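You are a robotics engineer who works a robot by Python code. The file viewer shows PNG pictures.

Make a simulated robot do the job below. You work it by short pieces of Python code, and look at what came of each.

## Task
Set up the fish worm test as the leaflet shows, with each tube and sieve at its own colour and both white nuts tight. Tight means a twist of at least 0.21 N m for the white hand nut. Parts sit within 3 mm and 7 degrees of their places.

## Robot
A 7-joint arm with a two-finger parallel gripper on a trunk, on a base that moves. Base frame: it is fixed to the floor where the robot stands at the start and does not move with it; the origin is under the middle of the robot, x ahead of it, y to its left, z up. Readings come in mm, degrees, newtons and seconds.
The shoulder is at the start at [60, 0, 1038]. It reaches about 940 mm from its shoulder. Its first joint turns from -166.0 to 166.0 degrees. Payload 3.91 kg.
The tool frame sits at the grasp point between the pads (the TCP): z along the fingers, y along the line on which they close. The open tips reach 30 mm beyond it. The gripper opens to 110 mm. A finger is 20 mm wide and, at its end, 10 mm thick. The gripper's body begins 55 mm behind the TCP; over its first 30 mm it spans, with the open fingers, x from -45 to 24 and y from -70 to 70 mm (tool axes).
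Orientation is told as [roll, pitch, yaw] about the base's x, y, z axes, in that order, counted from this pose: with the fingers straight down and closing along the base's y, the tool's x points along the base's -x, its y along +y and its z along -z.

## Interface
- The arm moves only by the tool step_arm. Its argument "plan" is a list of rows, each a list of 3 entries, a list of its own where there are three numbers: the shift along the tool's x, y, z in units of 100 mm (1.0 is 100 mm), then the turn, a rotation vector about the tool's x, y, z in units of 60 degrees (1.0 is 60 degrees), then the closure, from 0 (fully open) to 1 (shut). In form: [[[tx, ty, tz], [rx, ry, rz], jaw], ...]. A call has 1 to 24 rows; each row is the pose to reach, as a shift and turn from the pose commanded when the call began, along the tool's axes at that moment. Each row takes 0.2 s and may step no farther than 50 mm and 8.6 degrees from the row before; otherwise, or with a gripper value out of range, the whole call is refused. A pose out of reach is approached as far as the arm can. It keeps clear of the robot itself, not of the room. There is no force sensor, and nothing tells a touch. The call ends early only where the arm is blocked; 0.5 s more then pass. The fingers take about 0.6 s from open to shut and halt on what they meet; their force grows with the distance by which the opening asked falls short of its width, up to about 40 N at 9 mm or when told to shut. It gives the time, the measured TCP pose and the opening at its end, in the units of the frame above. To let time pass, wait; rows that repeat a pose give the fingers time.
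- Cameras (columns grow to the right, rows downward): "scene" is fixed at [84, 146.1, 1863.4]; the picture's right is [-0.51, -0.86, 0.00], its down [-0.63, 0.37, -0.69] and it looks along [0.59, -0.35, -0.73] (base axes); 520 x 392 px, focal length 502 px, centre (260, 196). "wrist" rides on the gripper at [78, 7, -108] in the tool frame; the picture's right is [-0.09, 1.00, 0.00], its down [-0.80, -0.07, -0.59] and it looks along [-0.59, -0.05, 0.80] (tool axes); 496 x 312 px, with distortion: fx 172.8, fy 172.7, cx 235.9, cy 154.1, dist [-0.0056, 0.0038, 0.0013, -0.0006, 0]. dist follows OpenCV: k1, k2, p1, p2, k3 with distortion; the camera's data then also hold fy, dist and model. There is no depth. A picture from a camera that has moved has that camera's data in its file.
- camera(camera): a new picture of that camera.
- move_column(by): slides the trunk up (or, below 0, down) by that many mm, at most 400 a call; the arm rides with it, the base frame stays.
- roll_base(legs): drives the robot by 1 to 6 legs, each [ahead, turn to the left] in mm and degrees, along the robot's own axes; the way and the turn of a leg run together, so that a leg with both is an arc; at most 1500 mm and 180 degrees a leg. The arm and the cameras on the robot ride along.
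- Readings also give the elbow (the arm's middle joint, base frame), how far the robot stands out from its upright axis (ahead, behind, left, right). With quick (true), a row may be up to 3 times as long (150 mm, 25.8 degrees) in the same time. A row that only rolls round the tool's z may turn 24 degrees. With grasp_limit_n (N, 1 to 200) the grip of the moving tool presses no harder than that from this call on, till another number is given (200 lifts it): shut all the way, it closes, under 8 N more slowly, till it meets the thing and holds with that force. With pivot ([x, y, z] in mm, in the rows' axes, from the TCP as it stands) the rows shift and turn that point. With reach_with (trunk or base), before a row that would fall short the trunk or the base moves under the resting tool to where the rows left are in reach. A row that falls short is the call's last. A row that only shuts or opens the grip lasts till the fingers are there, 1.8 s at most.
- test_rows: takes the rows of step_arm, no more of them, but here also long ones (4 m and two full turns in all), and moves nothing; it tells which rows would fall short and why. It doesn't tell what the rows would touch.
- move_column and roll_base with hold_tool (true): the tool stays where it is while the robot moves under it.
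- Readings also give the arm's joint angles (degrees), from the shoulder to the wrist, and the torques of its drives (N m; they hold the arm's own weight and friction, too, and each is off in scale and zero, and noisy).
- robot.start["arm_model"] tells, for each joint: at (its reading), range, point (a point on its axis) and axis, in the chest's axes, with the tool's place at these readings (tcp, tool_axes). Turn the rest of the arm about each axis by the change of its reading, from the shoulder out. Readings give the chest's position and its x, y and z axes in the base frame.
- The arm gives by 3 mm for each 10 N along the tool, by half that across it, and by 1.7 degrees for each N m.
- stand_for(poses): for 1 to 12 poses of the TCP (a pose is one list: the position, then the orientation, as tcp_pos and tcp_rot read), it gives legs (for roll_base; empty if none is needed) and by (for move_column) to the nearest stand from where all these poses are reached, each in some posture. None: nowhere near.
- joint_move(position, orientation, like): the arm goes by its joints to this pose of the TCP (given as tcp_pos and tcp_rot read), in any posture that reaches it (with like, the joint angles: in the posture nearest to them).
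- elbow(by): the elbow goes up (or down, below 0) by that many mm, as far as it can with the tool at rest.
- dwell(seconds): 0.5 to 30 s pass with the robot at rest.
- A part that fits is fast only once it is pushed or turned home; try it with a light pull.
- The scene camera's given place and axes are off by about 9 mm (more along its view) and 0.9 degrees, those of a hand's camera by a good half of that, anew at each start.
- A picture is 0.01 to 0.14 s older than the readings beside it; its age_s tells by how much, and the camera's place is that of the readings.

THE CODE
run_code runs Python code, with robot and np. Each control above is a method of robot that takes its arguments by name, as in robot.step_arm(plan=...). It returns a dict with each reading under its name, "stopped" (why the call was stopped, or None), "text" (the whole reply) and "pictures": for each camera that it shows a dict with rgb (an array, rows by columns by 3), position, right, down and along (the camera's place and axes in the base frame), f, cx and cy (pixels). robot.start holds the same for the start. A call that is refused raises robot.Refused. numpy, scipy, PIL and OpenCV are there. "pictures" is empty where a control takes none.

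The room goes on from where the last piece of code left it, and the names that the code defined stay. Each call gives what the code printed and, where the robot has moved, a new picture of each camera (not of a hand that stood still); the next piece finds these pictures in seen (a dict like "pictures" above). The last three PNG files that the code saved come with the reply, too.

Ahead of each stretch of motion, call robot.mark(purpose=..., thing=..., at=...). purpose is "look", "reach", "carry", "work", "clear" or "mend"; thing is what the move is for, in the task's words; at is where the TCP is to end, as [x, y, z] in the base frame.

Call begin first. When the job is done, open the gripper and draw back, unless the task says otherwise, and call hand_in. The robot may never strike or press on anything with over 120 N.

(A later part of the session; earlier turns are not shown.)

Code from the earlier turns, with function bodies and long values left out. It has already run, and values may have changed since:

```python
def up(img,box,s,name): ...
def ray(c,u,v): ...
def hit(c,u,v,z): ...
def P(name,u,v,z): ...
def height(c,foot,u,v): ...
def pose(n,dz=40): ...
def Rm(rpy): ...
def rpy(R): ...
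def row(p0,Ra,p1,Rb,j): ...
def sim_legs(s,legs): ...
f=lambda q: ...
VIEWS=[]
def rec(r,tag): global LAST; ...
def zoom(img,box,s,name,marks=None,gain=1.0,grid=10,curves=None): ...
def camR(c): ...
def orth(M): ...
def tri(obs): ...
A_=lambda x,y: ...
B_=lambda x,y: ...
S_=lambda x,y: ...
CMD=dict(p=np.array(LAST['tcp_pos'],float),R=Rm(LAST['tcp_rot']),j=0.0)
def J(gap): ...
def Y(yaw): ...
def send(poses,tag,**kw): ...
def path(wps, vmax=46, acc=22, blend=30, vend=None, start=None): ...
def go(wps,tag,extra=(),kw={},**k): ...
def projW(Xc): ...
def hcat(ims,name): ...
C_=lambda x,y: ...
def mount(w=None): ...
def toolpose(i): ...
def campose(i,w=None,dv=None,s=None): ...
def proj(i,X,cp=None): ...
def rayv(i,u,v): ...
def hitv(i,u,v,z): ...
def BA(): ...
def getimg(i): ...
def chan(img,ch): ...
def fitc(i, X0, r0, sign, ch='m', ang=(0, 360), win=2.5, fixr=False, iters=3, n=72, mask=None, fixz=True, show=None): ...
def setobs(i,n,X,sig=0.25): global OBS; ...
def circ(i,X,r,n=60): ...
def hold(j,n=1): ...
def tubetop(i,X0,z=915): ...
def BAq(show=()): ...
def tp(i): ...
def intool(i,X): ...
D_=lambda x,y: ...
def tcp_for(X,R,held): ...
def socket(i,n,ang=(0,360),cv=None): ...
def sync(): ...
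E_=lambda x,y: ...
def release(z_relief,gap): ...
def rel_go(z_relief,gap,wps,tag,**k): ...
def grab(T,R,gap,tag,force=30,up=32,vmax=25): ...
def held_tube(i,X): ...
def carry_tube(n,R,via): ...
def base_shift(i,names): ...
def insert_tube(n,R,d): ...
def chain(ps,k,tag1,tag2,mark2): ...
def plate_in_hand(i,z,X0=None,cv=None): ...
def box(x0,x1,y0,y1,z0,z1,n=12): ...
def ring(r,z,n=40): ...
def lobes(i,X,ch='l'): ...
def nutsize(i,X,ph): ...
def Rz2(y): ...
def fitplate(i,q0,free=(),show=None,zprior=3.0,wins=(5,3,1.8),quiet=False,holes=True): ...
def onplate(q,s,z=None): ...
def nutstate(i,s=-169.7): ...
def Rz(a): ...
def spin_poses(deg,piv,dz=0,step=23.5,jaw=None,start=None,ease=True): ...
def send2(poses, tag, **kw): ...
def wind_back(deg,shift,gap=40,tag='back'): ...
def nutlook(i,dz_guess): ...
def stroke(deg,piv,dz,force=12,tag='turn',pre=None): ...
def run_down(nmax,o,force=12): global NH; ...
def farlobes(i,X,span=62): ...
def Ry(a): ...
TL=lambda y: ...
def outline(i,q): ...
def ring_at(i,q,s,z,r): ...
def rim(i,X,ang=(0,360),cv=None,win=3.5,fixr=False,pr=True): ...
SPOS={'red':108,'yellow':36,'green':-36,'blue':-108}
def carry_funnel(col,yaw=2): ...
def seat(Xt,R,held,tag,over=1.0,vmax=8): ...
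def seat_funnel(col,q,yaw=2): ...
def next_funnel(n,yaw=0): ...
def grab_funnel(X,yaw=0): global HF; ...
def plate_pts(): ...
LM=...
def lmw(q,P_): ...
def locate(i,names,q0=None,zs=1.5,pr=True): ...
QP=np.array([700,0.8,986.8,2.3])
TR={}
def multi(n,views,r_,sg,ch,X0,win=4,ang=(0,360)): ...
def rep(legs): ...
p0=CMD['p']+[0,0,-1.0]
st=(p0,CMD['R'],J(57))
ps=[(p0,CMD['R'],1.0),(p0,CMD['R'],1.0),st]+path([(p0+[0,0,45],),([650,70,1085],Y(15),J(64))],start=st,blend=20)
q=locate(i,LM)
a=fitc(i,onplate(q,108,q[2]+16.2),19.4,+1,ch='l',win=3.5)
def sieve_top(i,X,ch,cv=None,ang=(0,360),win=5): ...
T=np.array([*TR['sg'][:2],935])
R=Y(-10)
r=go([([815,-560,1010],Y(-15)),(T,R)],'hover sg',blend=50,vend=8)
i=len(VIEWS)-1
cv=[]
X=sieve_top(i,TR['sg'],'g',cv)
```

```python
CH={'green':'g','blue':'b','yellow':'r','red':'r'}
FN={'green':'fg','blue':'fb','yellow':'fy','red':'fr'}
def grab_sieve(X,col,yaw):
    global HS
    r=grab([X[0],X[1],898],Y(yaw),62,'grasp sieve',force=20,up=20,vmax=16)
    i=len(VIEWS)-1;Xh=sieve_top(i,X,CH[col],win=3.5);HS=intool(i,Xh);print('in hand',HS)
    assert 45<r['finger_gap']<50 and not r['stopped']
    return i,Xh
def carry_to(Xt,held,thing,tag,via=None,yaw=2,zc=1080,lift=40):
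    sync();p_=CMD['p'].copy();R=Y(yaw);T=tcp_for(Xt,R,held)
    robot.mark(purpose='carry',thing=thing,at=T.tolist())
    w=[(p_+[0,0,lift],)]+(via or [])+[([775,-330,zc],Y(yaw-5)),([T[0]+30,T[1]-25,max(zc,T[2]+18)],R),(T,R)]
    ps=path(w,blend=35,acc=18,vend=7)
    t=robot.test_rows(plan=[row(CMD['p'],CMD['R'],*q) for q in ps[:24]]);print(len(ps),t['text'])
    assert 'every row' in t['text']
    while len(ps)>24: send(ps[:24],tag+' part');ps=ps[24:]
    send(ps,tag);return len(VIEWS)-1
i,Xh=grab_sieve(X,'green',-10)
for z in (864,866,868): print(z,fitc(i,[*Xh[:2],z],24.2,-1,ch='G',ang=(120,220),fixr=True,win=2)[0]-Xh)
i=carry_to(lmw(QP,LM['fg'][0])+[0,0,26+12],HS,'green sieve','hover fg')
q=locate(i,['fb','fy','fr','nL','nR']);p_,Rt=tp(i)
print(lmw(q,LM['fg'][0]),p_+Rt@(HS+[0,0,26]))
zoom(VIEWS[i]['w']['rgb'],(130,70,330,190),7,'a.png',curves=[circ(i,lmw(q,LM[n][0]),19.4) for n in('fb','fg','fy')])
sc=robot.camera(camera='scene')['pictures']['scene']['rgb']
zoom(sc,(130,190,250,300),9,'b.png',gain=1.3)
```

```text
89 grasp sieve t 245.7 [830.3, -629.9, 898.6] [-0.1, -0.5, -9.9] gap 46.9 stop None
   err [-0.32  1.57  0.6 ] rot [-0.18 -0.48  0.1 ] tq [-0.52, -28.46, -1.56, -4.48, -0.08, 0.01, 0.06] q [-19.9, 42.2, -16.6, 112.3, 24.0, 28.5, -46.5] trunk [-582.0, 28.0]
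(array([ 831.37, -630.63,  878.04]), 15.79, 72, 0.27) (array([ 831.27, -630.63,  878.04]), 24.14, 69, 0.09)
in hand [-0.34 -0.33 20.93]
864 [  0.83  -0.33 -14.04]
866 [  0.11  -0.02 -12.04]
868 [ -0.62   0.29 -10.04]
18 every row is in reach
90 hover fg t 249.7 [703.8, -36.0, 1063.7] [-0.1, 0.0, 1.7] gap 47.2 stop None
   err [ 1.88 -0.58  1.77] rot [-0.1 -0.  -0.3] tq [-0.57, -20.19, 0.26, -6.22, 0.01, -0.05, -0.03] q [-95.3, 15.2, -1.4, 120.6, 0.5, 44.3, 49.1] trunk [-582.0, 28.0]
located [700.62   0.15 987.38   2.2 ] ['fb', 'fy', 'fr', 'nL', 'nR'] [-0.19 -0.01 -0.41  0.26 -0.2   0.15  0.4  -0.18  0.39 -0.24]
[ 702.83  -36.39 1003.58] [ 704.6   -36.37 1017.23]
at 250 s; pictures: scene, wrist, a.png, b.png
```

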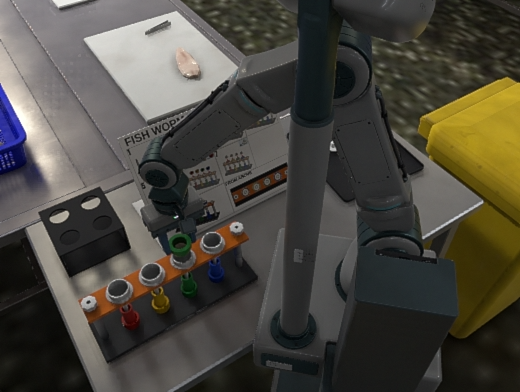

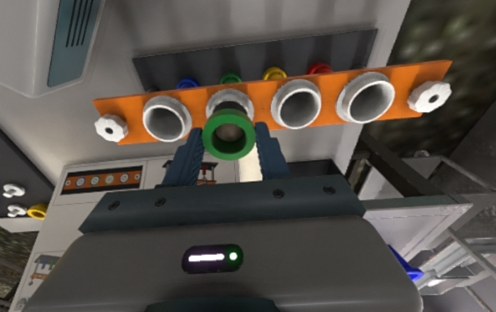

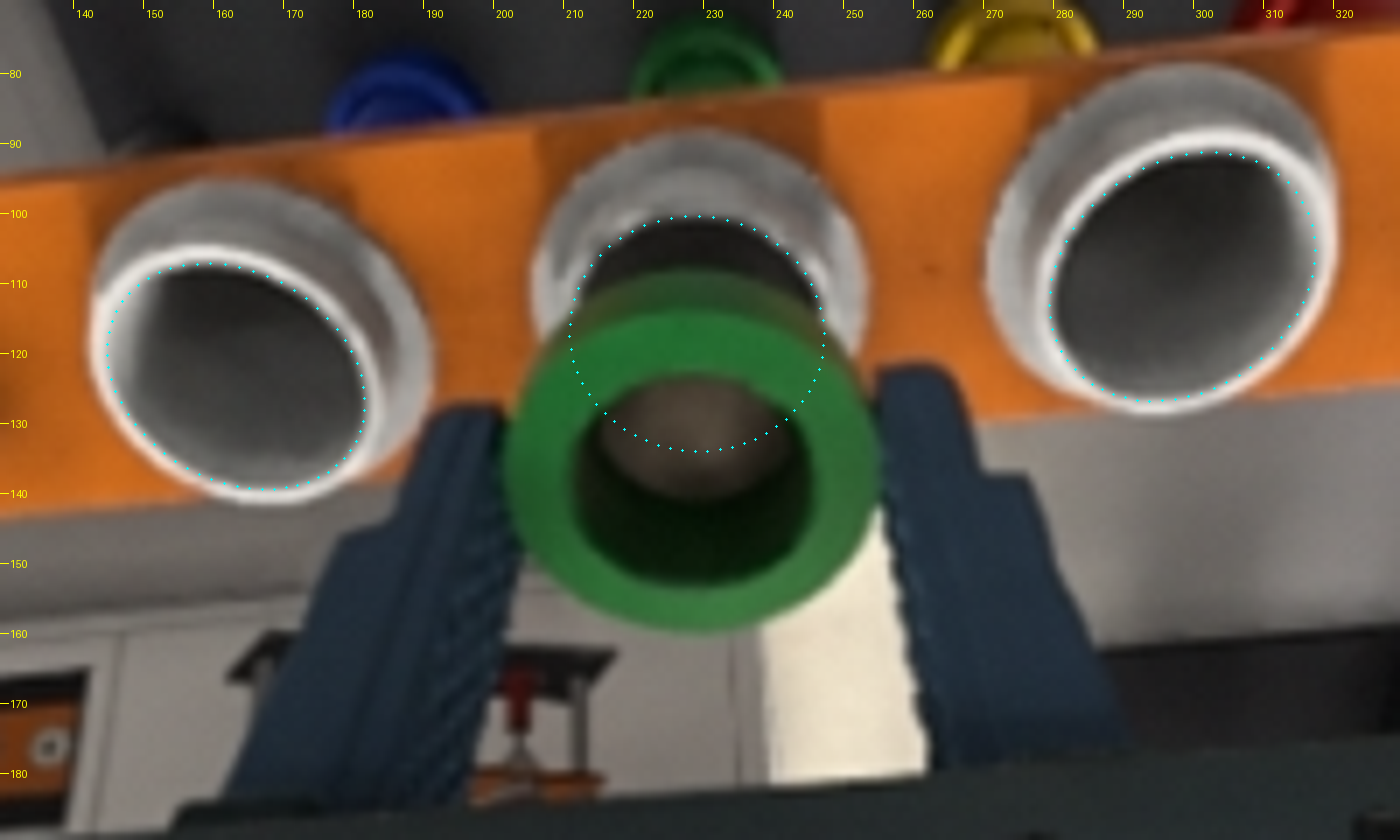

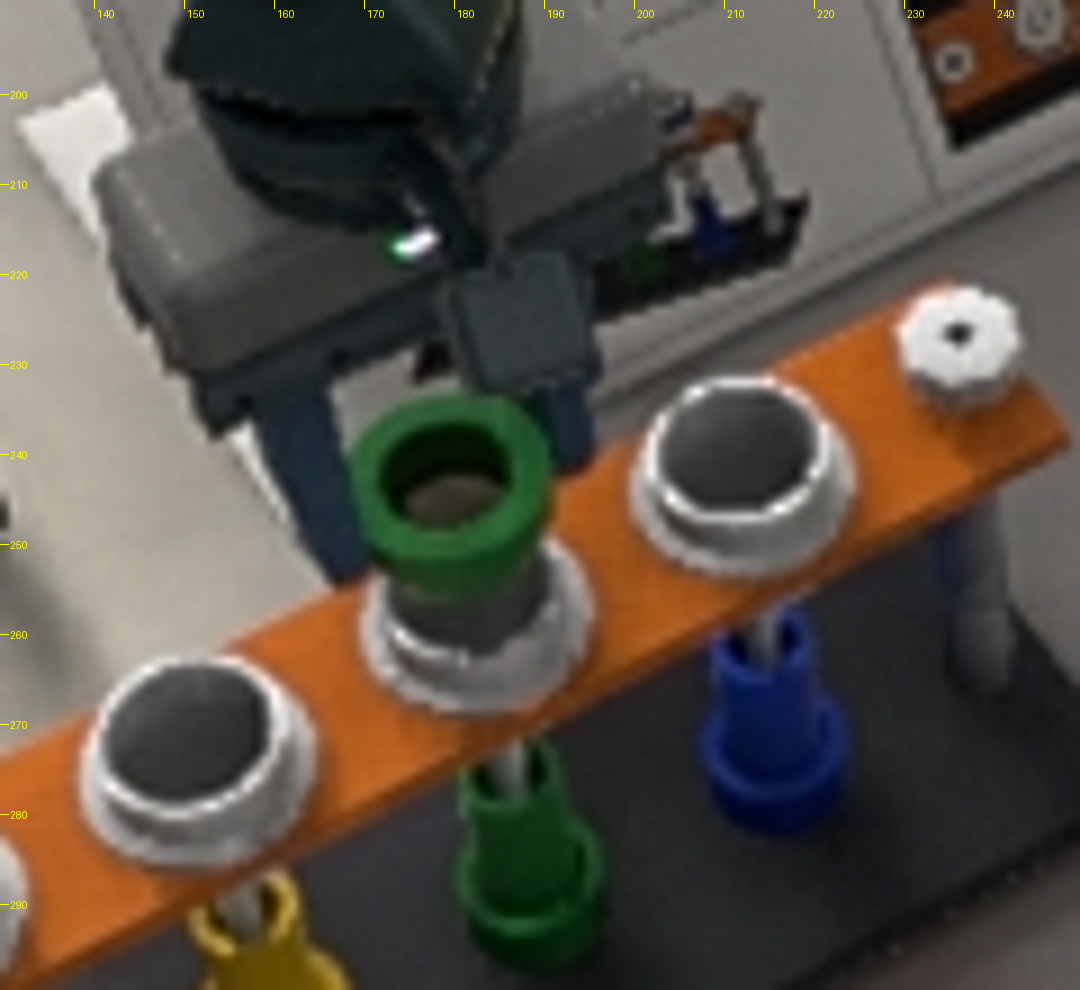

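```python
def insert2(Xrim,held,depth_bottom,depth_seat,tag,names,yaw=2,enter=4.0):
    # Xrim: rim centre; held: top centre of the part in the tool; depths below its top
    R=Y(yaw);sync();z0=CMD['p'][2]
    T=tcp_for(Xrim+[0,0,depth_bottom-enter],R,held);d=z0-T[2]
    r=go([(T+[0,0,d-3],R),(T,R)],tag+' enter',vmax=6,acc=4,vend=2.5,blend=2.5)
    i=len(VIEWS)-1;q=locate(i,names);p_,Rt=tp(i);return i,q,p_+Rt@held
def finish(dz,tag):
    T=CMD['p']-[0,0,dz];r=go([(T,)],tag,vmax=6,acc=4,vend=2.5);return len(VIEWS)-1
names=['fb','fy','fr','nL','nR']
i,q,Xs=insert2(lmw(q,LM['fg'][0]),HS,26,12,'sg',names)
e=Xs-lmw(q,LM['fg'][0]);print('top rel. rim',e)
if e[2]<24.3:
    i=finish(e[2]-12+1.0,'sg seat');q=locate(i,names);p_,Rt=tp(i);print('top rel. rim',p_+Rt@HS-lmw(q,LM['fg'][0]))
sc=robot.camera(camera='scene')['pictures']['scene']['rgb']
zoom(sc,(130,190,250,300),9,'b.png',gain=1.3)
```

```text
91 sg enter t 251.2 [700.3, -37.1, 1046.5] [0.3, -0.1, 2.3] gap 47.2 stop None
   err [-2.18 -1.02 -0.01] rot [ 0.3  -0.09  0.3 ] tq [-0.66, -21.0, -0.01, -5.71, -0.06, -0.01, 0.01] q [-95.1, 16.6, -1.0, 122.4, 0.6, 40.7, 48.8] trunk [-582.0, 28.0]
located [699.6   -0.21 987.59   2.24] ['fb', 'fy', 'fr', 'nL', 'nR'] [-0.18 -0.07 -0.47  0.25 -0.24  0.17  0.47 -0.11  0.4  -0.28]
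top rel. rim [-1.37 -0.77 21.5 ]
92 sg seat t 252.1 [699.5, -35.9, 1036.2] [0.3, -0.2, 2.3] gap 47.2 stop None
   err [-2.98  0.18  0.19] rot [ 0.31 -0.19  0.3 ] tq [-0.78, -18.38, -0.15, -4.69, -0.15, 0.14, 0.04] q [-95.1, 17.6, -0.9, 123.0, 0.5, 39.0, 48.9] trunk [-582.0, 28.0]
located [699.81   1.28 987.02   2.18] ['fb', 'fy', 'fr', 'nL', 'nR'] [-0.22 -0.1  -0.47  0.31 -0.29  0.18  0.52 -0.15  0.44 -0.25]
top rel. rim [-1.58 -0.82 11.78]
at 252 s; pictures: scene, wrist, b.png
```

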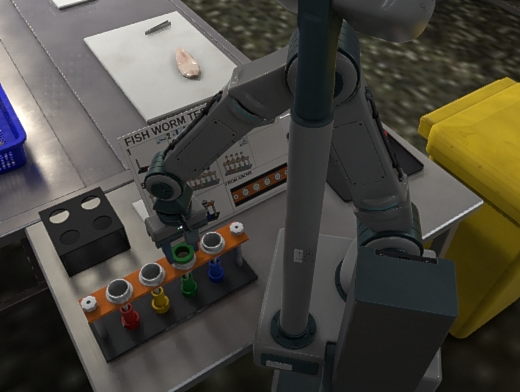

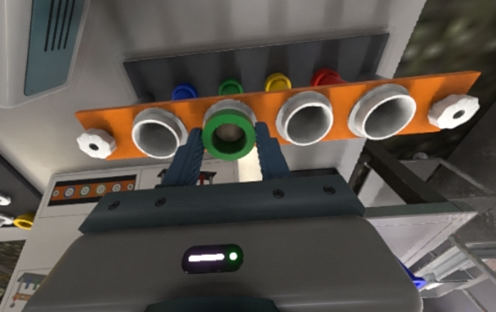

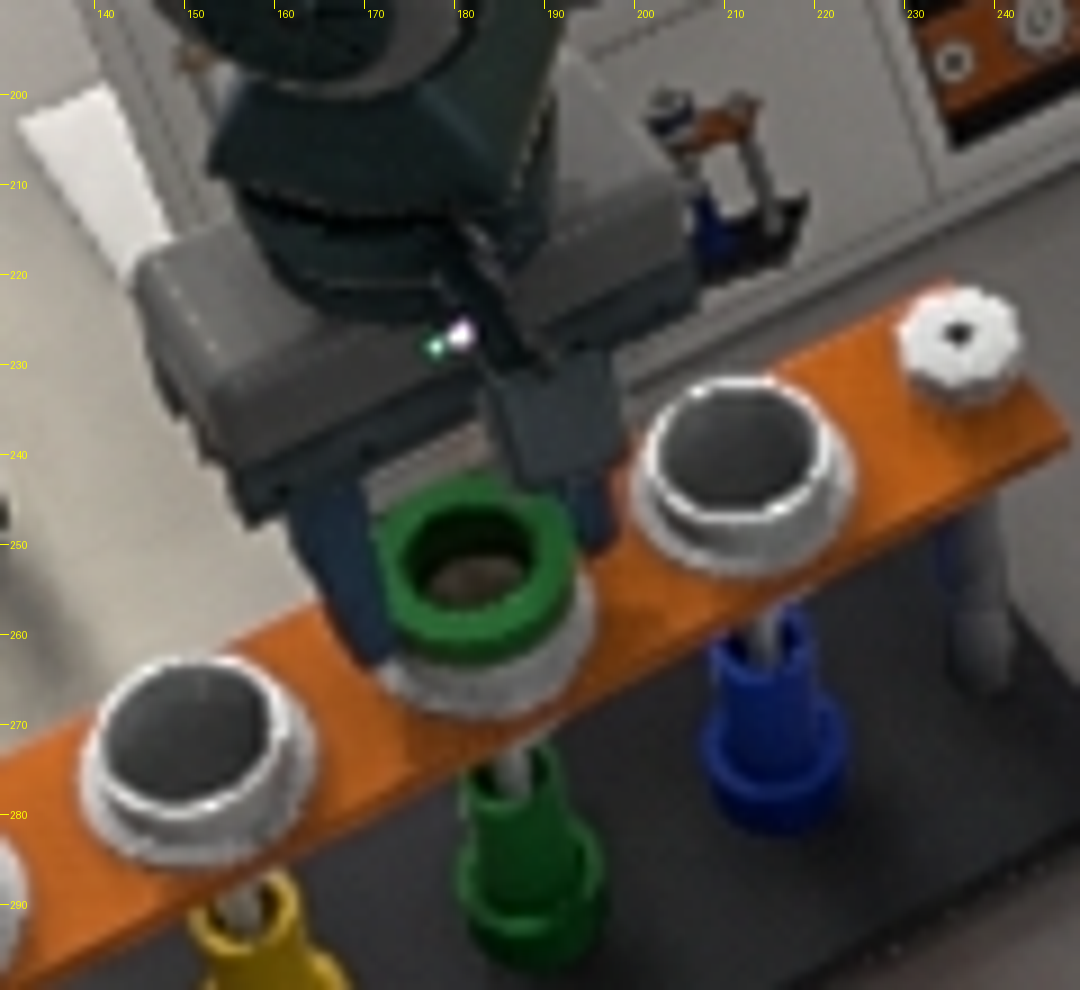

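```python
def next_tray(Xt,zt,yaw,gap,thing,tag,nudge=(0,0),relief=1.2,relgap=60,zc=1080):
    p0=CMD['p']+[nudge[0],nudge[1],relief]
    st=(p0,CMD['R'],J(relgap))
    pre=[(p0,CMD['R'],1.0)]*(2 if np.linalg.norm(nudge)>0.3 else 1)+[st]
    off=tp(len(VIEWS)-1)[0]-CMD['p'];off[2]=0
    T=np.array([Xt[0],Xt[1],zt])
    robot.mark(purpose='reach',thing=thing,at=[float(T[0]),float(T[1]),float(zt-37)])
    a=np.array([790,-440,zc-20.]);d=(T-a)[:2];d/=np.linalg.norm(d)
    ps=pre+path([([p0[0],p0[1],zc],),([745,-200,zc+3],Y(0),J(gap)),(a,Y(yaw*0.6)),([T[0]-35*d[0],T[1]-35*d[1],zt+35],Y(yaw)),(T,Y(yaw))],start=st,blend=28,vend=8,vmax=48)
    print(len(ps))
    while len(ps)>24: send(ps[:24],tag+' part');ps=ps[24:]
    send(ps,tag);return len(VIEWS)-1
i=next_tray(TR['sb'],935,-20,62,'blue sieve','hover sb',nudge=(0.9,1.0))
cv=[];X=sieve_top(i,TR['sb'],'b',cv);print(X-TR['sb'])
zoom(VIEWS[i]['w']['rgb'],(120,70,320,190),7,'a.png',curves=cv)
```

```text
24
93 hover sb t 257.7 [979.0, -758.9, 929.9] [0.2, 0.2, -19.7] gap 60.8 stop None
   err [-0.34  0.17 -5.1 ] rot [0.26 0.12 0.3 ] tq [-0.85, -39.48, -2.37, -6.61, -0.05, -0.03, 0.0] q [-16.5, 63.2, -23.7, 60.7, 24.4, 60.8, -30.2] trunk [-582.0, 28.0]
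(array([ 978.9 , -759.46,  877.83]), 15.49, 72, 0.1) (array([ 978.94, -759.74,  877.83]), 24.34, 72, 0.07)
[-0.43 -0.53  0.  ]
at 258 s; pictures: scene, wrist, a.png
```

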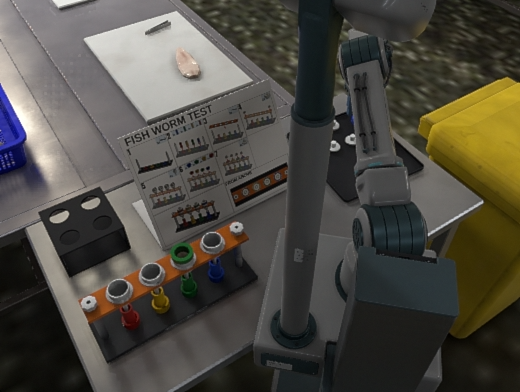

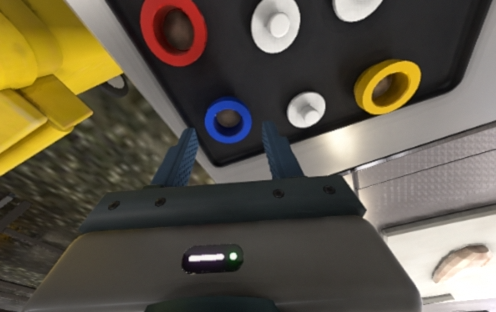

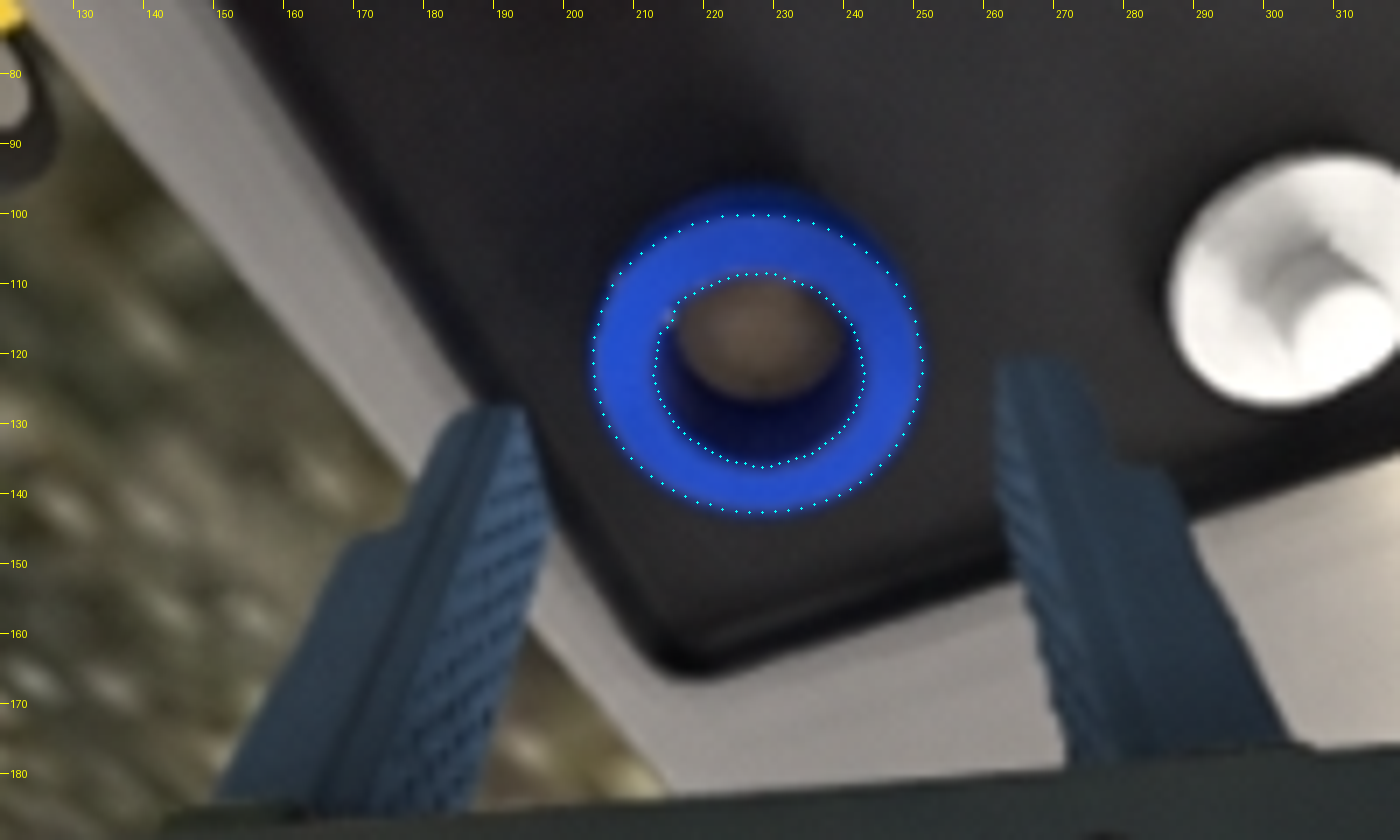

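```python
def inplate(q,X): return np.array([*(Rz2(-q[3])@(np.array(X[:2])-q[:2])),X[2]-q[2]])
i,Xh=grab_sieve(X,'blue',-20)
i=carry_to(lmw(QP,LM['fb'][0])+[0,0,26+12],HS,'blue sieve','hover fb',lift=50)
names=['fy','fr','nL','nR']
q=locate(i,names);p_,Rt=tp(i)
print(lmw(q,LM['fb'][0]),p_+Rt@(HS+[0,0,26]))
Xg=sieve_top(i,onplate(q,-36,q[2]+28.2),'g');print('green sieve in plate',inplate(q,Xg))
a=fitc(i,lmw(q,LM['fb'][0]),19.4,1,ch='l',ang=(110,250),fixr=True,win=2);print('fb',inplate(q,a[0]),a[1:])
zoom(VIEWS[i]['w']['rgb'],(130,70,330,190),7,'a.png',curves=[circ(i,lmw(q,LM[n][0]),19.4) for n in('fb','fy')])
```

```text
94 grasp sieve t 259.8 [979.8, -760.0, 897.4] [0.0, -0.5, -20.1] gap 47.2 stop None
   err [ 0.88 -0.4  -0.6 ] rot [-0.17 -0.47 -0.1 ] tq [-1.05, -38.89, -2.44, -6.73, -0.08, 0.04, 0.05] q [-16.0, 65.8, -22.7, 60.9, 25.0, 57.3, -30.2] trunk [-582.0, 28.0]
(array([ 980.16, -759.84,  877.83]), 15.84, 72, 0.27) (array([ 980.08, -759.9 ,  877.83]), 24.33, 71, 0.08)
in hand [ 0.34 -0.27 19.54]
20 every row is in reach
95 hover fb t 264.2 [704.9, -108.9, 1061.0] [0.2, 0.2, 2.0] gap 47.2 stop None
   err [ 0.01 -1.48  0.46] rot [ 0.19  0.21 -0.  ] tq [-0.37, -17.21, 0.08, -6.16, 0.0, 0.07, -0.02] q [-92.6, 9.1, -6.8, 130.2, 2.3, 41.0, 39.4] trunk [-582.0, 28.0]
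located [699.8    0.56 987.49   2.27] ['fy', 'fr', 'nR'] [-0.43  0.24  0.29 -0.13  0.14 -0.13]
[ 704.31 -107.94 1003.69] [ 704.64 -107.99 1015.92]
(array([ 701.12,  -36.21, 1015.69]), 15.71, 72, 0.16) (array([ 701.49,  -35.18, 1015.69]), 24.65, 59, 0.13)
green sieve in plate [  0.06 -36.29  28.2 ]
fb [   0.32 -108.3    16.2 ] (19.4, 28, 0.15)
at 264 s; pictures: scene, wrist, a.png
```

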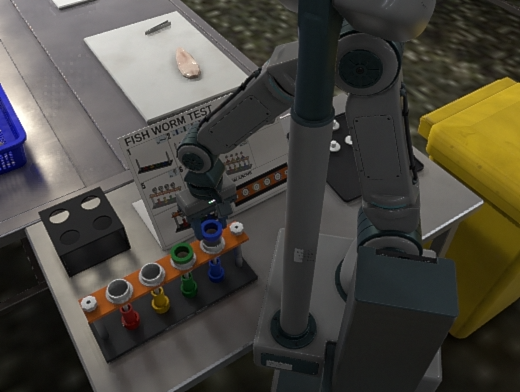

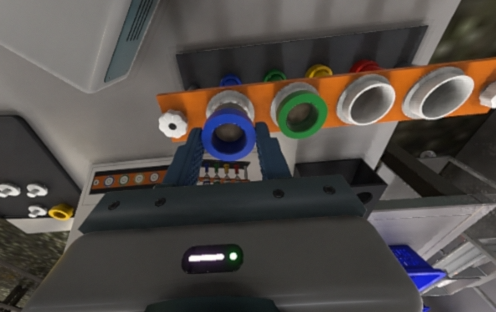

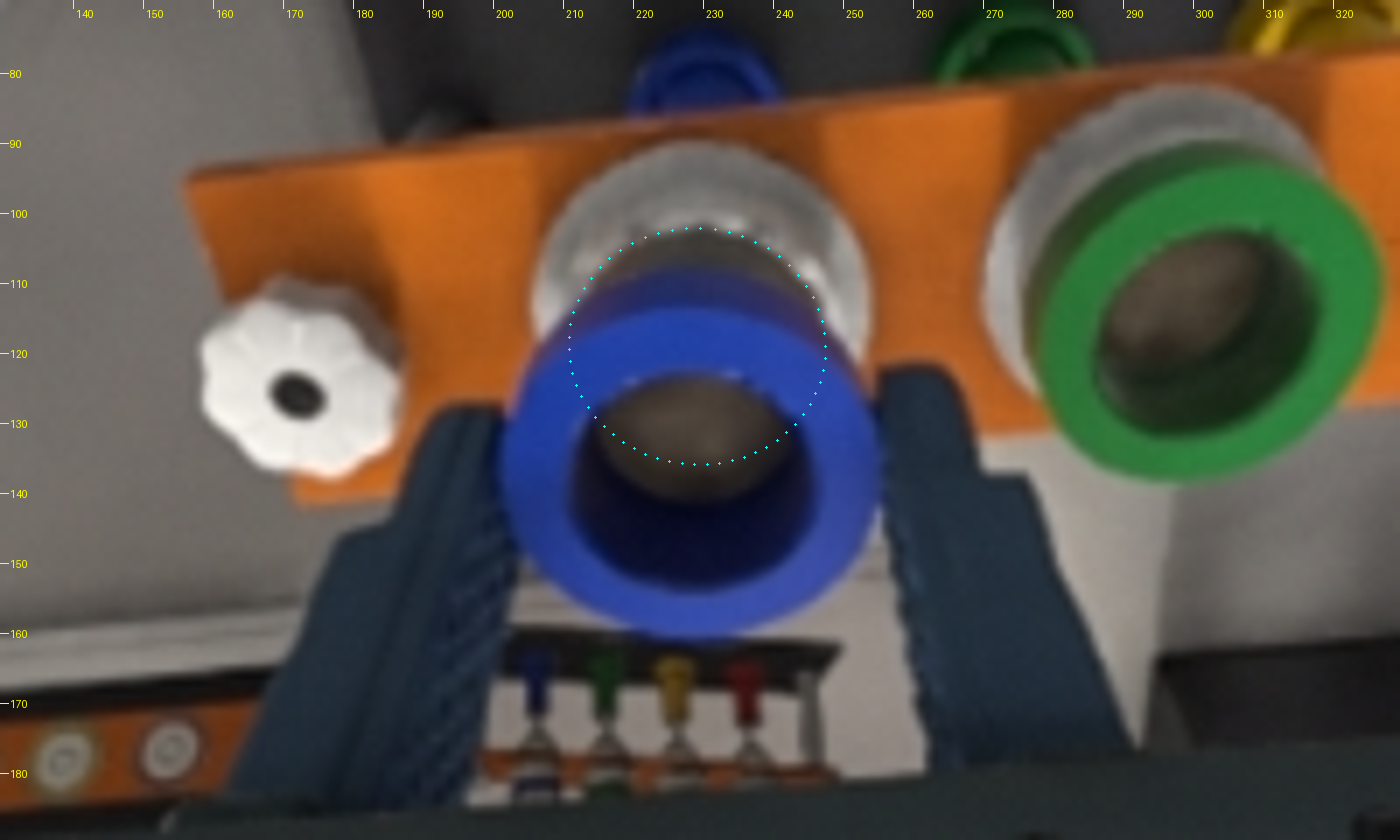

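```python
def place_sieve(col,q,names):
    n=FN[col];i,q,Xs=insert2(lmw(q,LM[n][0]),HS,26,12,col,names)
    e=Xs-lmw(q,LM[n][0]);print('top rel. rim',e)
    assert e[2]<24.3
    i=finish(e[2]-12+1.2,col+' seat');q=locate(i,names);p_,Rt=tp(i)
    Xs=p_+Rt@HS;print('top in plate',inplate(q,Xs))
    nd=onplate(q,SPOS[col])[:2]-Xs[:2];print('to axis',nd);return nd
nd=place_sieve('blue',q,names)
```

```text
96 blue enter t 265.1 [703.2, -108.5, 1047.5] [-0.1, 0.1, 2.1] gap 47.2 stop None
   err [-1.44 -0.84  2.27] rot [-0.1  0.1  0.1] tq [-0.51, -16.46, 0.01, -5.61, 0.0, -0.04, -0.04] q [-92.6, 10.6, -6.6, 131.2, 1.9, 38.4, 40.0] trunk [-582.0, 28.0]
located [699.78   0.86 987.32   2.34] ['fy', 'fr', 'nR'] [-0.43  0.22  0.3  -0.03  0.13 -0.22]
top rel. rim [-0.53 -0.73 24.74]
Traceback (most recent call last):
  File "code108", line 9, in <module>
    nd=place_sieve('blue',q,names)
  File "code108", line 5, in place_sieve
    assert e[2]<24.3
           ^^^^^^^^^
AssertionError
at 265 s; pictures: scene, wrist
```

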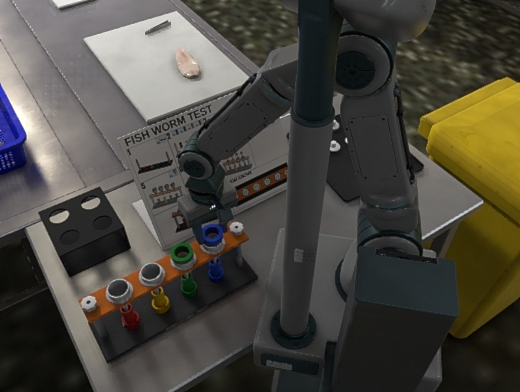

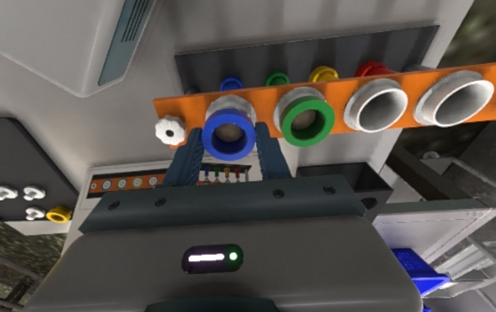

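```python
T=CMD['p']+[0.5,0.6,0]
r=send([(T+[0,0,-z],CMD['R'],1.0) for z in (0.8,2.4,4)],'blue enter2')
i=len(VIEWS)-1;q=locate(i,names);p_,Rt=tp(i);e=p_+Rt@HS-lmw(q,LM['fb'][0]);print(e)
if e[2]<22.5:
    i=finish(e[2]-12+0.7,'blue seat');q=locate(i,names);p_,Rt=tp(i)
    Xs=p_+Rt@HS;print('top in plate',inplate(q,Xs));nd=onplate(q,-108)[:2]-Xs[:2];print(nd)
```

```text
97 blue enter2 t 266.2 [703.6, -107.9, 1043.8] [0.0, 0.0, 2.1] gap 47.2 stop None
   err [-1.54 -0.84  2.57] rot [0.  0.  0.1] tq [-1.0, -17.4, -0.01, -5.77, -0.1, -0.03, -0.01] q [-92.7, 11.3, -6.4, 131.3, 2.0, 37.4, 40.1] trunk [-582.0, 28.0]
located [699.42   0.34 988.85   2.3 ] ['fy', 'fr', 'nR'] [-0.36  0.13  0.2  -0.05  0.15 -0.15]
[-0.26  0.88 19.39]
98 blue seat t 267.1 [705.4, -107.2, 1034.5] [-0.1, 0.0, 2.1] gap 47.2 stop None
   err [ 0.26 -0.14  1.36] rot [-0.1 -0.   0.1] tq [-0.79, -17.33, -0.07, -5.48, -0.07, -0.05, 0.05] q [-92.4, 12.5, -6.3, 131.6, 2.3, 36.1, 39.7] trunk [-582.0, 28.0]
located [700.05   0.86 987.26   2.28] ['fy', 'fr', 'nR'] [-0.47  0.28  0.32 -0.12  0.14 -0.18]
top in plate [   0.95 -107.73   27.7 ]
[-0.94 -0.31]
at 267 s; pictures: scene, wrist
```

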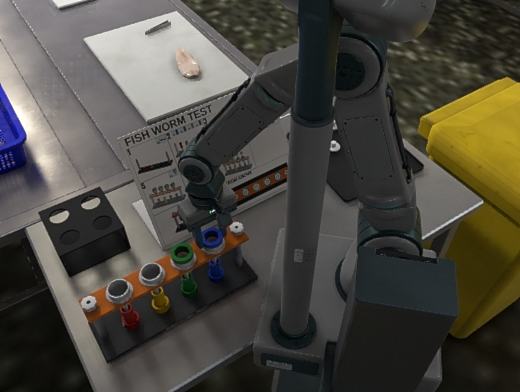

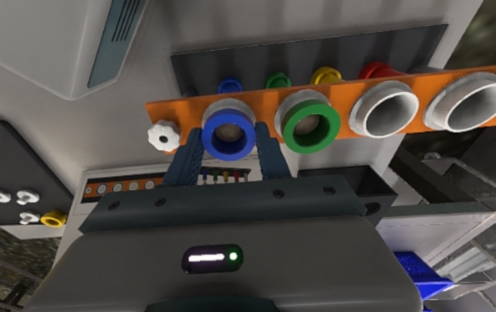

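```python
Xy=sieve_top(93,TR['sy'],'r');print(Xy-TR['sy']);TR['sy']=Xy
i=next_tray(TR['sy'],937,-5,62,'yellow sieve','hover sy',nudge=(-0.5,-0.2),relief=-0.5,relgap=57)
cv=[];X=sieve_top(i,TR['sy'],'r',cv);print(X-TR['sy'])
```

```text
(array([1013.37, -607.6 ,  878.  ]), 15.78, 72, 0.22) (array([1013.39, -607.13,  878.  ]), 24.28, 72, 0.11)
[-0.74  0.48  0.  ]
20
99 hover sy t 271.7 [1016.9, -608.5, 940.5] [-0.2, 0.0, -4.8] gap 61.8 stop None
   err [ 3.52 -1.14  3.5 ] rot [-0.2   0.02  0.2 ] tq [-0.83, -36.72, -2.24, -6.47, -0.04, -0.05, -0.02] q [-31.8, 54.8, -22.6, 76.5, 22.8, 53.1, -33.8] trunk [-582.0, 28.0]
(array([1014.33, -607.85,  878.  ]), 15.58, 72, 0.18) (array([1014.29, -608.04,  878.  ]), 24.26, 72, 0.09)
[ 0.93 -0.58  0.  ]
at 272 s; pictures: scene, wrist
```

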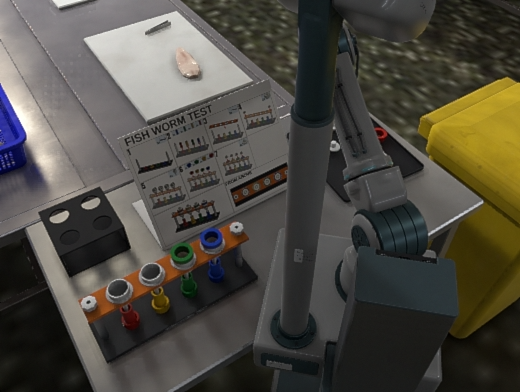

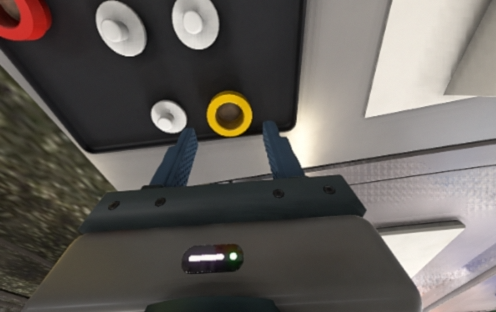

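```python
robot.mark(purpose='reach',thing='yellow sieve',at=[float(X[0]),float(X[1]),898.])
i,Xh=grab_sieve(X,'yellow',-5)
print(i,Xh)
```

```text
100 grasp sieve t 273.7 [1009.1, -607.2, 897.1] [0.2, -0.2, -5.2] gap 46.8 stop None
   err [-5.21  0.74 -0.9 ] rot [ 0.18 -0.22 -0.2 ] tq [-0.99, -36.01, -2.32, -5.88, -0.08, -0.02, -0.01] q [-31.2, 58.2, -21.9, 78.0, 25.4, 48.5, -35.6] trunk [-582.0, 28.0]
(array([1013.38, -607.17,  878.  ]), 15.84, 72, 0.22) (array([1013.19, -607.27,  878.  ]), 24.17, 72, 0.12)
in hand [-3.8  -0.25 18.64]
100 [1013.28 -607.22  878.  ]
at 274 s; pictures: scene, wrist
```

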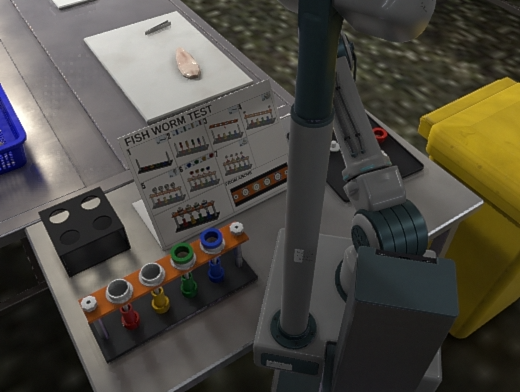

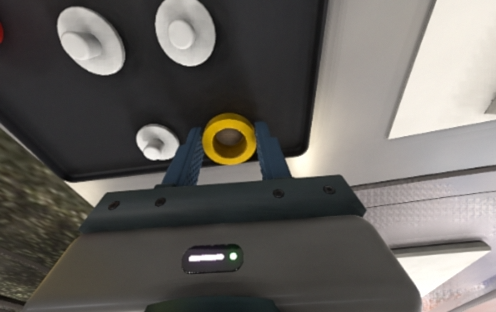

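```python
i=carry_to(lmw(QP,LM['fy'][0])+[0,0,38],HS,'yellow sieve','hover fy',lift=50, via=[([860,-560,1020],)])
LM['sg']=([0.06,-36.3,28.2],15.6,1,'g')
q=locate(i,['fr','nL','fy'])
p_,Rt=tp(i);Xs=p_+Rt@HS;print(inplate(q,Xs))
print(sieve_top(i,Xs,CH['yellow'],win=3), intool(i,sieve_top(i,Xs,CH['yellow'],win=3)))
```

```text
22 every row is in reach
101 hover fy t 278.6 [696.2, 36.6, 1059.7] [0.2, 0.2, 1.9] gap 46.9 stop None
   err [ 2.06 -0.47  0.06] rot [ 0.19  0.21 -0.1 ] tq [-0.37, -24.76, -0.21, -6.71, -0.03, 0.02, -0.04] q [-103.4, 22.1, -3.8, 110.5, 2.3, 47.4, 53.7] trunk [-582.0, 28.0]
located [700.53   0.61 985.73   2.21] ['fr', 'nL', 'fy'] [-0.12  0.04  0.12 -0.22 -0.    0.22]
[ 0.85 36.3  56.01]
(array([ 700.05,   36.84, 1041.74]), 15.87, 72, 0.19) (array([ 700.02,   36.9 , 1041.74]), 24.17, 63, 0.09)
(array([ 700.05,   36.84, 1041.74]), 15.87, 72, 0.19) (array([ 700.02,   36.9 , 1041.74]), 24.17, 63, 0.09)
[ 700.04   36.87 1041.74] [-3.85 -0.29 18.64]
at 279 s; pictures: scene, wrist
```

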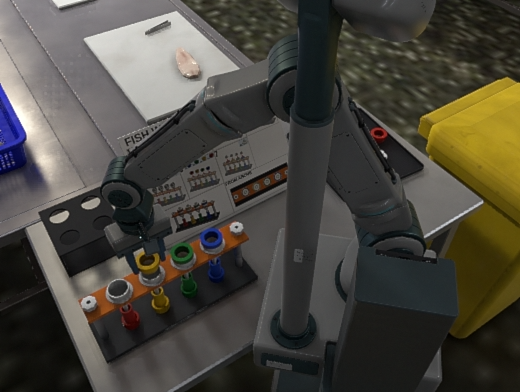

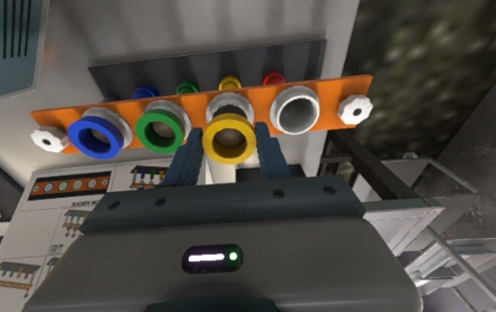

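```python
def place_sieve(col,q,names):
    n=FN[col];i,q,Xs=insert2(lmw(q,LM[n][0]),HS,26,12,col,names,enter=6)
    e=Xs-lmw(q,LM[n][0]);print('top rel. rim',e)
    assert e[2]<24.0 and np.linalg.norm(e[:2])<3
    i=finish(e[2]-12+1.2,col+' seat');q=locate(i,names);p_,Rt=tp(i)
    Xs=p_+Rt@HS;print('top in plate',inplate(q,Xs))
    nd=onplate(q,SPOS[col])[:2]-Xs[:2];print('to axis',nd);return nd
nd=place_sieve('yellow',q,['fr','nL'])
```

```text
102 yellow enter t 280.1 [695.1, 36.7, 1041.8] [-0.1, -0.2, 2.0] gap 46.9 stop None
   err [ 0.37 -0.18  1.22] rot [-0.09 -0.2  -0.  ] tq [-0.48, -24.7, -0.08, -6.58, -0.05, 0.0, 0.01] q [-105.3, 23.9, -5.7, 111.6, 3.0, 44.6, 53.3] trunk [-582.0, 28.0]
located [701.5    0.82 986.16   2.27] ['fr', 'nL'] [-0.07  0.14  0.07 -0.12]
top rel. rim [-0.12 -0.2  20.69]
103 yellow seat t 280.9 [694.6, 37.0, 1033.3] [0.1, -0.1, 2.0] gap 46.9 stop None
   err [-0.13  0.12  2.61] rot [ 0.1 -0.1  0. ] tq [-0.53, -20.01, -0.06, -4.61, -0.1, 0.15, -0.02] q [-105.1, 24.7, -5.5, 112.0, 3.1, 43.3, 53.2] trunk [-582.0, 28.0]
located [700.61   1.48 986.13   2.28] ['fr', 'nL'] [-0.07  0.11  0.07 -0.09]
top in plate [-0.78 35.98 28.79]
to axis [0.78 0.05]
at 281 s; pictures: scene, wrist
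```

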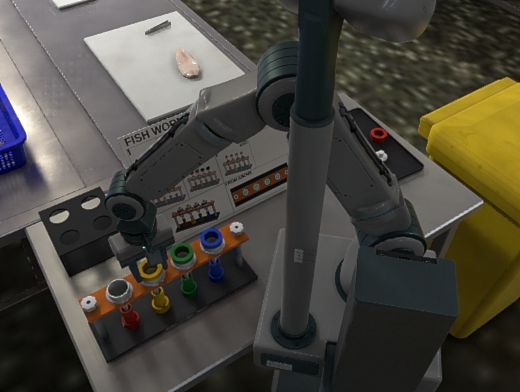

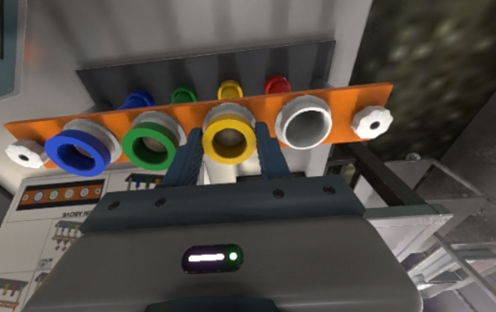

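```python
i=next_tray(TR['sr'],937,-10,62,'red sieve','hover sr',relgap=57)
X=sieve_top(i,np.array(TR['sr'],float),CH['red'],win=6);print(X)
```

```text
23
104 hover sr t 286.2 [891.2, -761.7, 937.8] [-0.3, -0.1, -9.9] gap 61.8 stop None
   err [-0.55 -0.21  0.8 ] rot [-0.31 -0.05  0.1 ] tq [-1.06, -35.31, -2.8, -6.11, -0.02, -0.05, 0.05] q [-16.3, 53.3, -26.4, 82.2, 27.1, 50.7, -50.9] trunk [-582.0, 28.0]
(array([ 892.36, -761.67,  878.09]), 15.53, 72, 0.13) (array([ 892.49, -761.83,  878.09]), 24.29, 72, 0.08)
[ 892.42 -761.75  878.09]
at 286 s; pictures: scene, wrist
```

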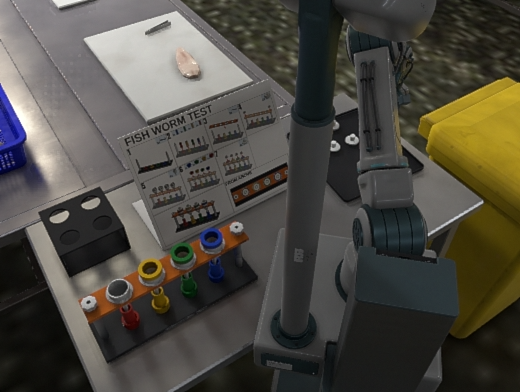

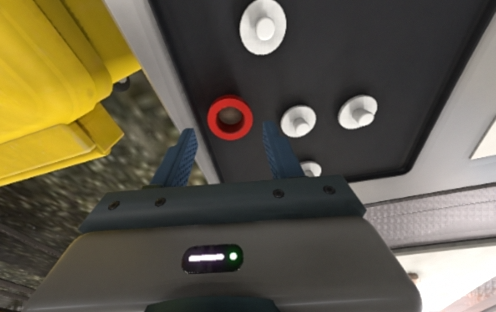

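```python
from PIL import Image
img=VIEWS[104]['w']['rgb'] if isinstance(VIEWS[104]['w'],dict) else None
R_=Y(-10)
tips=[np.array([X[0],X[1],868])+R_@np.array([a,b,0]) for a in(-10,10) for b in(-31,-41,31,41)]
uv=proj(104,np.array(tips));print(uv)
im=Image.fromarray(img).crop((140,40,400,200)).resize((1300,800),Image.BICUBIC)
a=np.array(im).astype(float);a=(255*(a/255)**0.6).astype(np.uint8)
import cv2
for u in uv: cv2.circle(a,(int((u[0]-140)*5),int((u[1]-40)*5)),4,(0,255,0),-1)
Image.fromarray(a).save('z.png')
```

```text
[[204.89 127.1 ]
 [196.46 127.84]
 [258.14 122.5 ]
 [266.87 121.75]
 [201.27 110.9 ]
 [192.32 111.73]
 [257.83 105.74]
 [267.12 104.9 ]]
at 286 s; pictures: z.png
```

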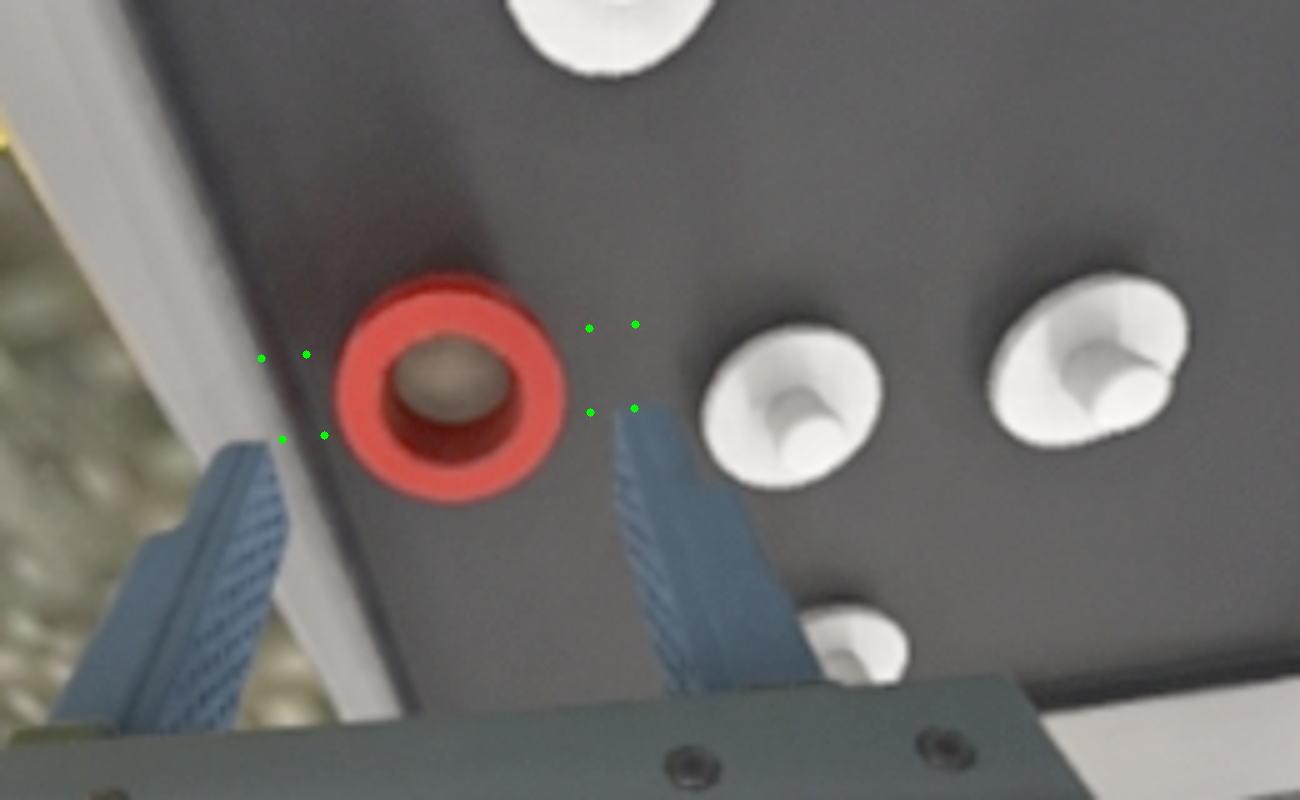

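```python
i,Xh=grab_sieve(X,'red',-10)
print(i,Xh)
```

```text
105 grasp sieve t 288.2 [892.2, -763.1, 899.1] [0.1, -0.2, -10.3] gap 45.9 stop None
   err [-0.22 -1.35  1.1 ] rot [ 0.06 -0.21 -0.3 ] tq [-0.9, -34.54, -3.03, -6.28, -0.09, 0.03, 0.07] q [-15.7, 57.2, -25.8, 81.5, 29.9, 48.0, -52.2] trunk [-582.0, 28.0]
(array([ 891.98, -763.22,  878.09]), 15.57, 72, 0.19) (array([ 892.07, -763.26,  878.09]), 24.11, 72, 0.07)
in hand [ 0.67 -0.21 21.71]
105 [ 892.02 -763.24  878.09]
at 288 s; pictures: scene, wrist
```

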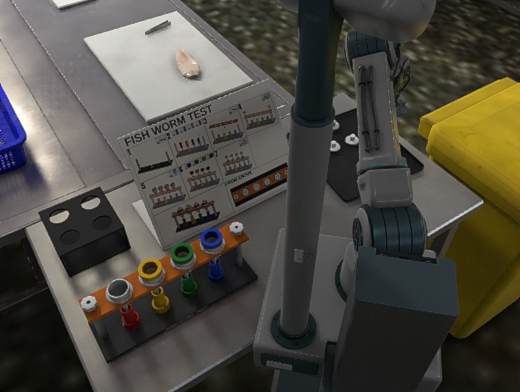

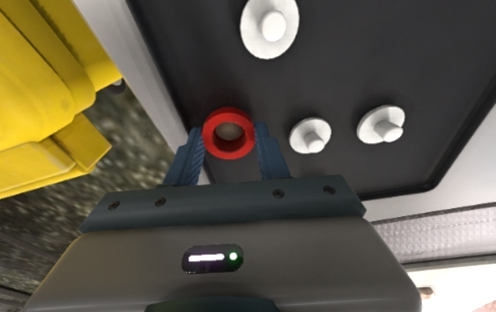

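```python
i=carry_to(lmw(QP,LM['fr'][0])+[0,0,38],HS,'red sieve','hover fr',lift=50,zc=1085)
LM['sy']=([-0.6,36.0,28.2],15.6,1,'r')
q=locate(i,['nL','sg','fr'])
p_,Rt=tp(i);Xs=p_+Rt@HS;print(inplate(q,Xs))
print(intool(i,sieve_top(i,Xs,CH['red'],win=3)),CH)
```

```text
24 every row is in reach
106 hover fr t 293.6 [692.6, 107.5, 1062.9] [0.1, 0.0, 2.0] gap 45.7 stop None
   err [-3.42 -1.83  0.19] rot [ 0.1  0.  -0. ] tq [-0.55, -28.62, -0.27, -6.82, -0.01, -0.01, -0.02] q [-108.4, 29.5, -4.8, 97.6, 3.2, 52.9, 57.6] trunk [-582.0, 28.0]
drop fr (array([ 698.22,  107.28, 1003.  ]), 22.72, 46, 0.24)
located [699.29   0.12 986.82   2.2 ] ['nL', 'sg'] [-0.02 -0.18  0.02  0.18]
[ -3.32 108.26  55.16]
(array([ 691.95,  108.09, 1041.98]), 15.88, 72, 0.15) (array([ 692.13,  108.15, 1041.98]), 24.18, 65, 0.19)
[ 0.45 -0.27 21.71] {'green': 'g', 'blue': 'b', 'yellow': 'r', 'red': 'r'}
at 294 s; pictures: scene, wrist
```

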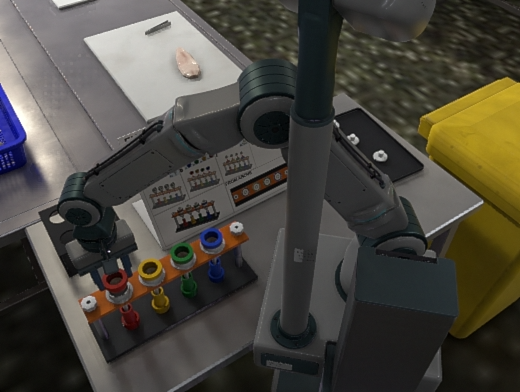

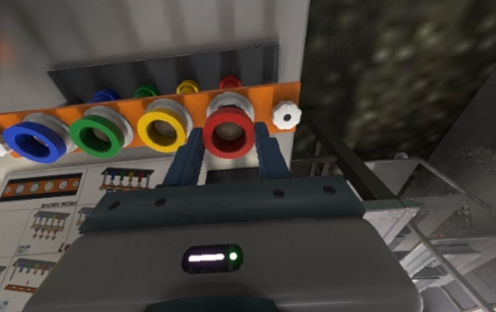

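```python
HS=np.array([0.55,-0.25,21.71])
i,q,Xs=insert2(lmw(q,LM['fr'][0]),HS,26,12,'red',['nL','sg','sy'],enter=-1.5)
e=Xs-lmw(q,LM['fr'][0]);print('top rel. rim',e)
if np.linalg.norm(e[:2])<1.6:
    T=CMD['p']-[e[0]*0.7,e[1]*0.7,e[2]-12+1.0]
    r=go([(T+[0,0,3],),(T,)],'red seat',vmax=6,acc=4,vend=2.5,blend=2.5);i=len(VIEWS)-1
    q=locate(i,['nL','sg','sy']);p_,Rt=tp(i);Xs=p_+Rt@HS;print('top in plate',inplate(q,Xs))
```

```text
107 red enter t 294.8 [697.6, 110.6, 1053.6] [0.1, 0.0, 2.0] gap 45.7 stop None
   err [2.23 1.9  1.37] rot [ 0.1  0.  -0. ] tq [-0.78, -28.79, -0.28, -7.3, -0.07, -0.03, 0.03] q [-108.0, 30.7, -4.7, 97.5, 3.3, 51.8, 57.3] trunk [-582.0, 28.0]
located [701.08   1.32 987.35   2.17] ['nL', 'sg', 'sy'] [ 0.15 -0.07  0.39  0.23 -0.53 -0.18]
top rel. rim [ 0.65  0.63 28.68]
108 red seat t 295.9 [694.1, 109.1, 1036.4] [0.1, 0.0, 2.0] gap 45.7 stop None
   err [-0.82  0.84  1.84] rot [ 0.1  0.  -0. ] tq [-0.56, -28.29, -0.2, -6.66, -0.07, -0.04, -0.03] q [-108.0, 31.8, -4.5, 98.7, 3.3, 49.6, 57.4] trunk [-582.0, 28.0]
located [700.18   0.8  986.12   2.15] ['nL', 'sg', 'sy'] [ 0.2  -0.05  0.36  0.31 -0.55 -0.24]
top in plate [ -1.44 108.36  29.3 ]
at 296 s; pictures: scene, wrist
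```

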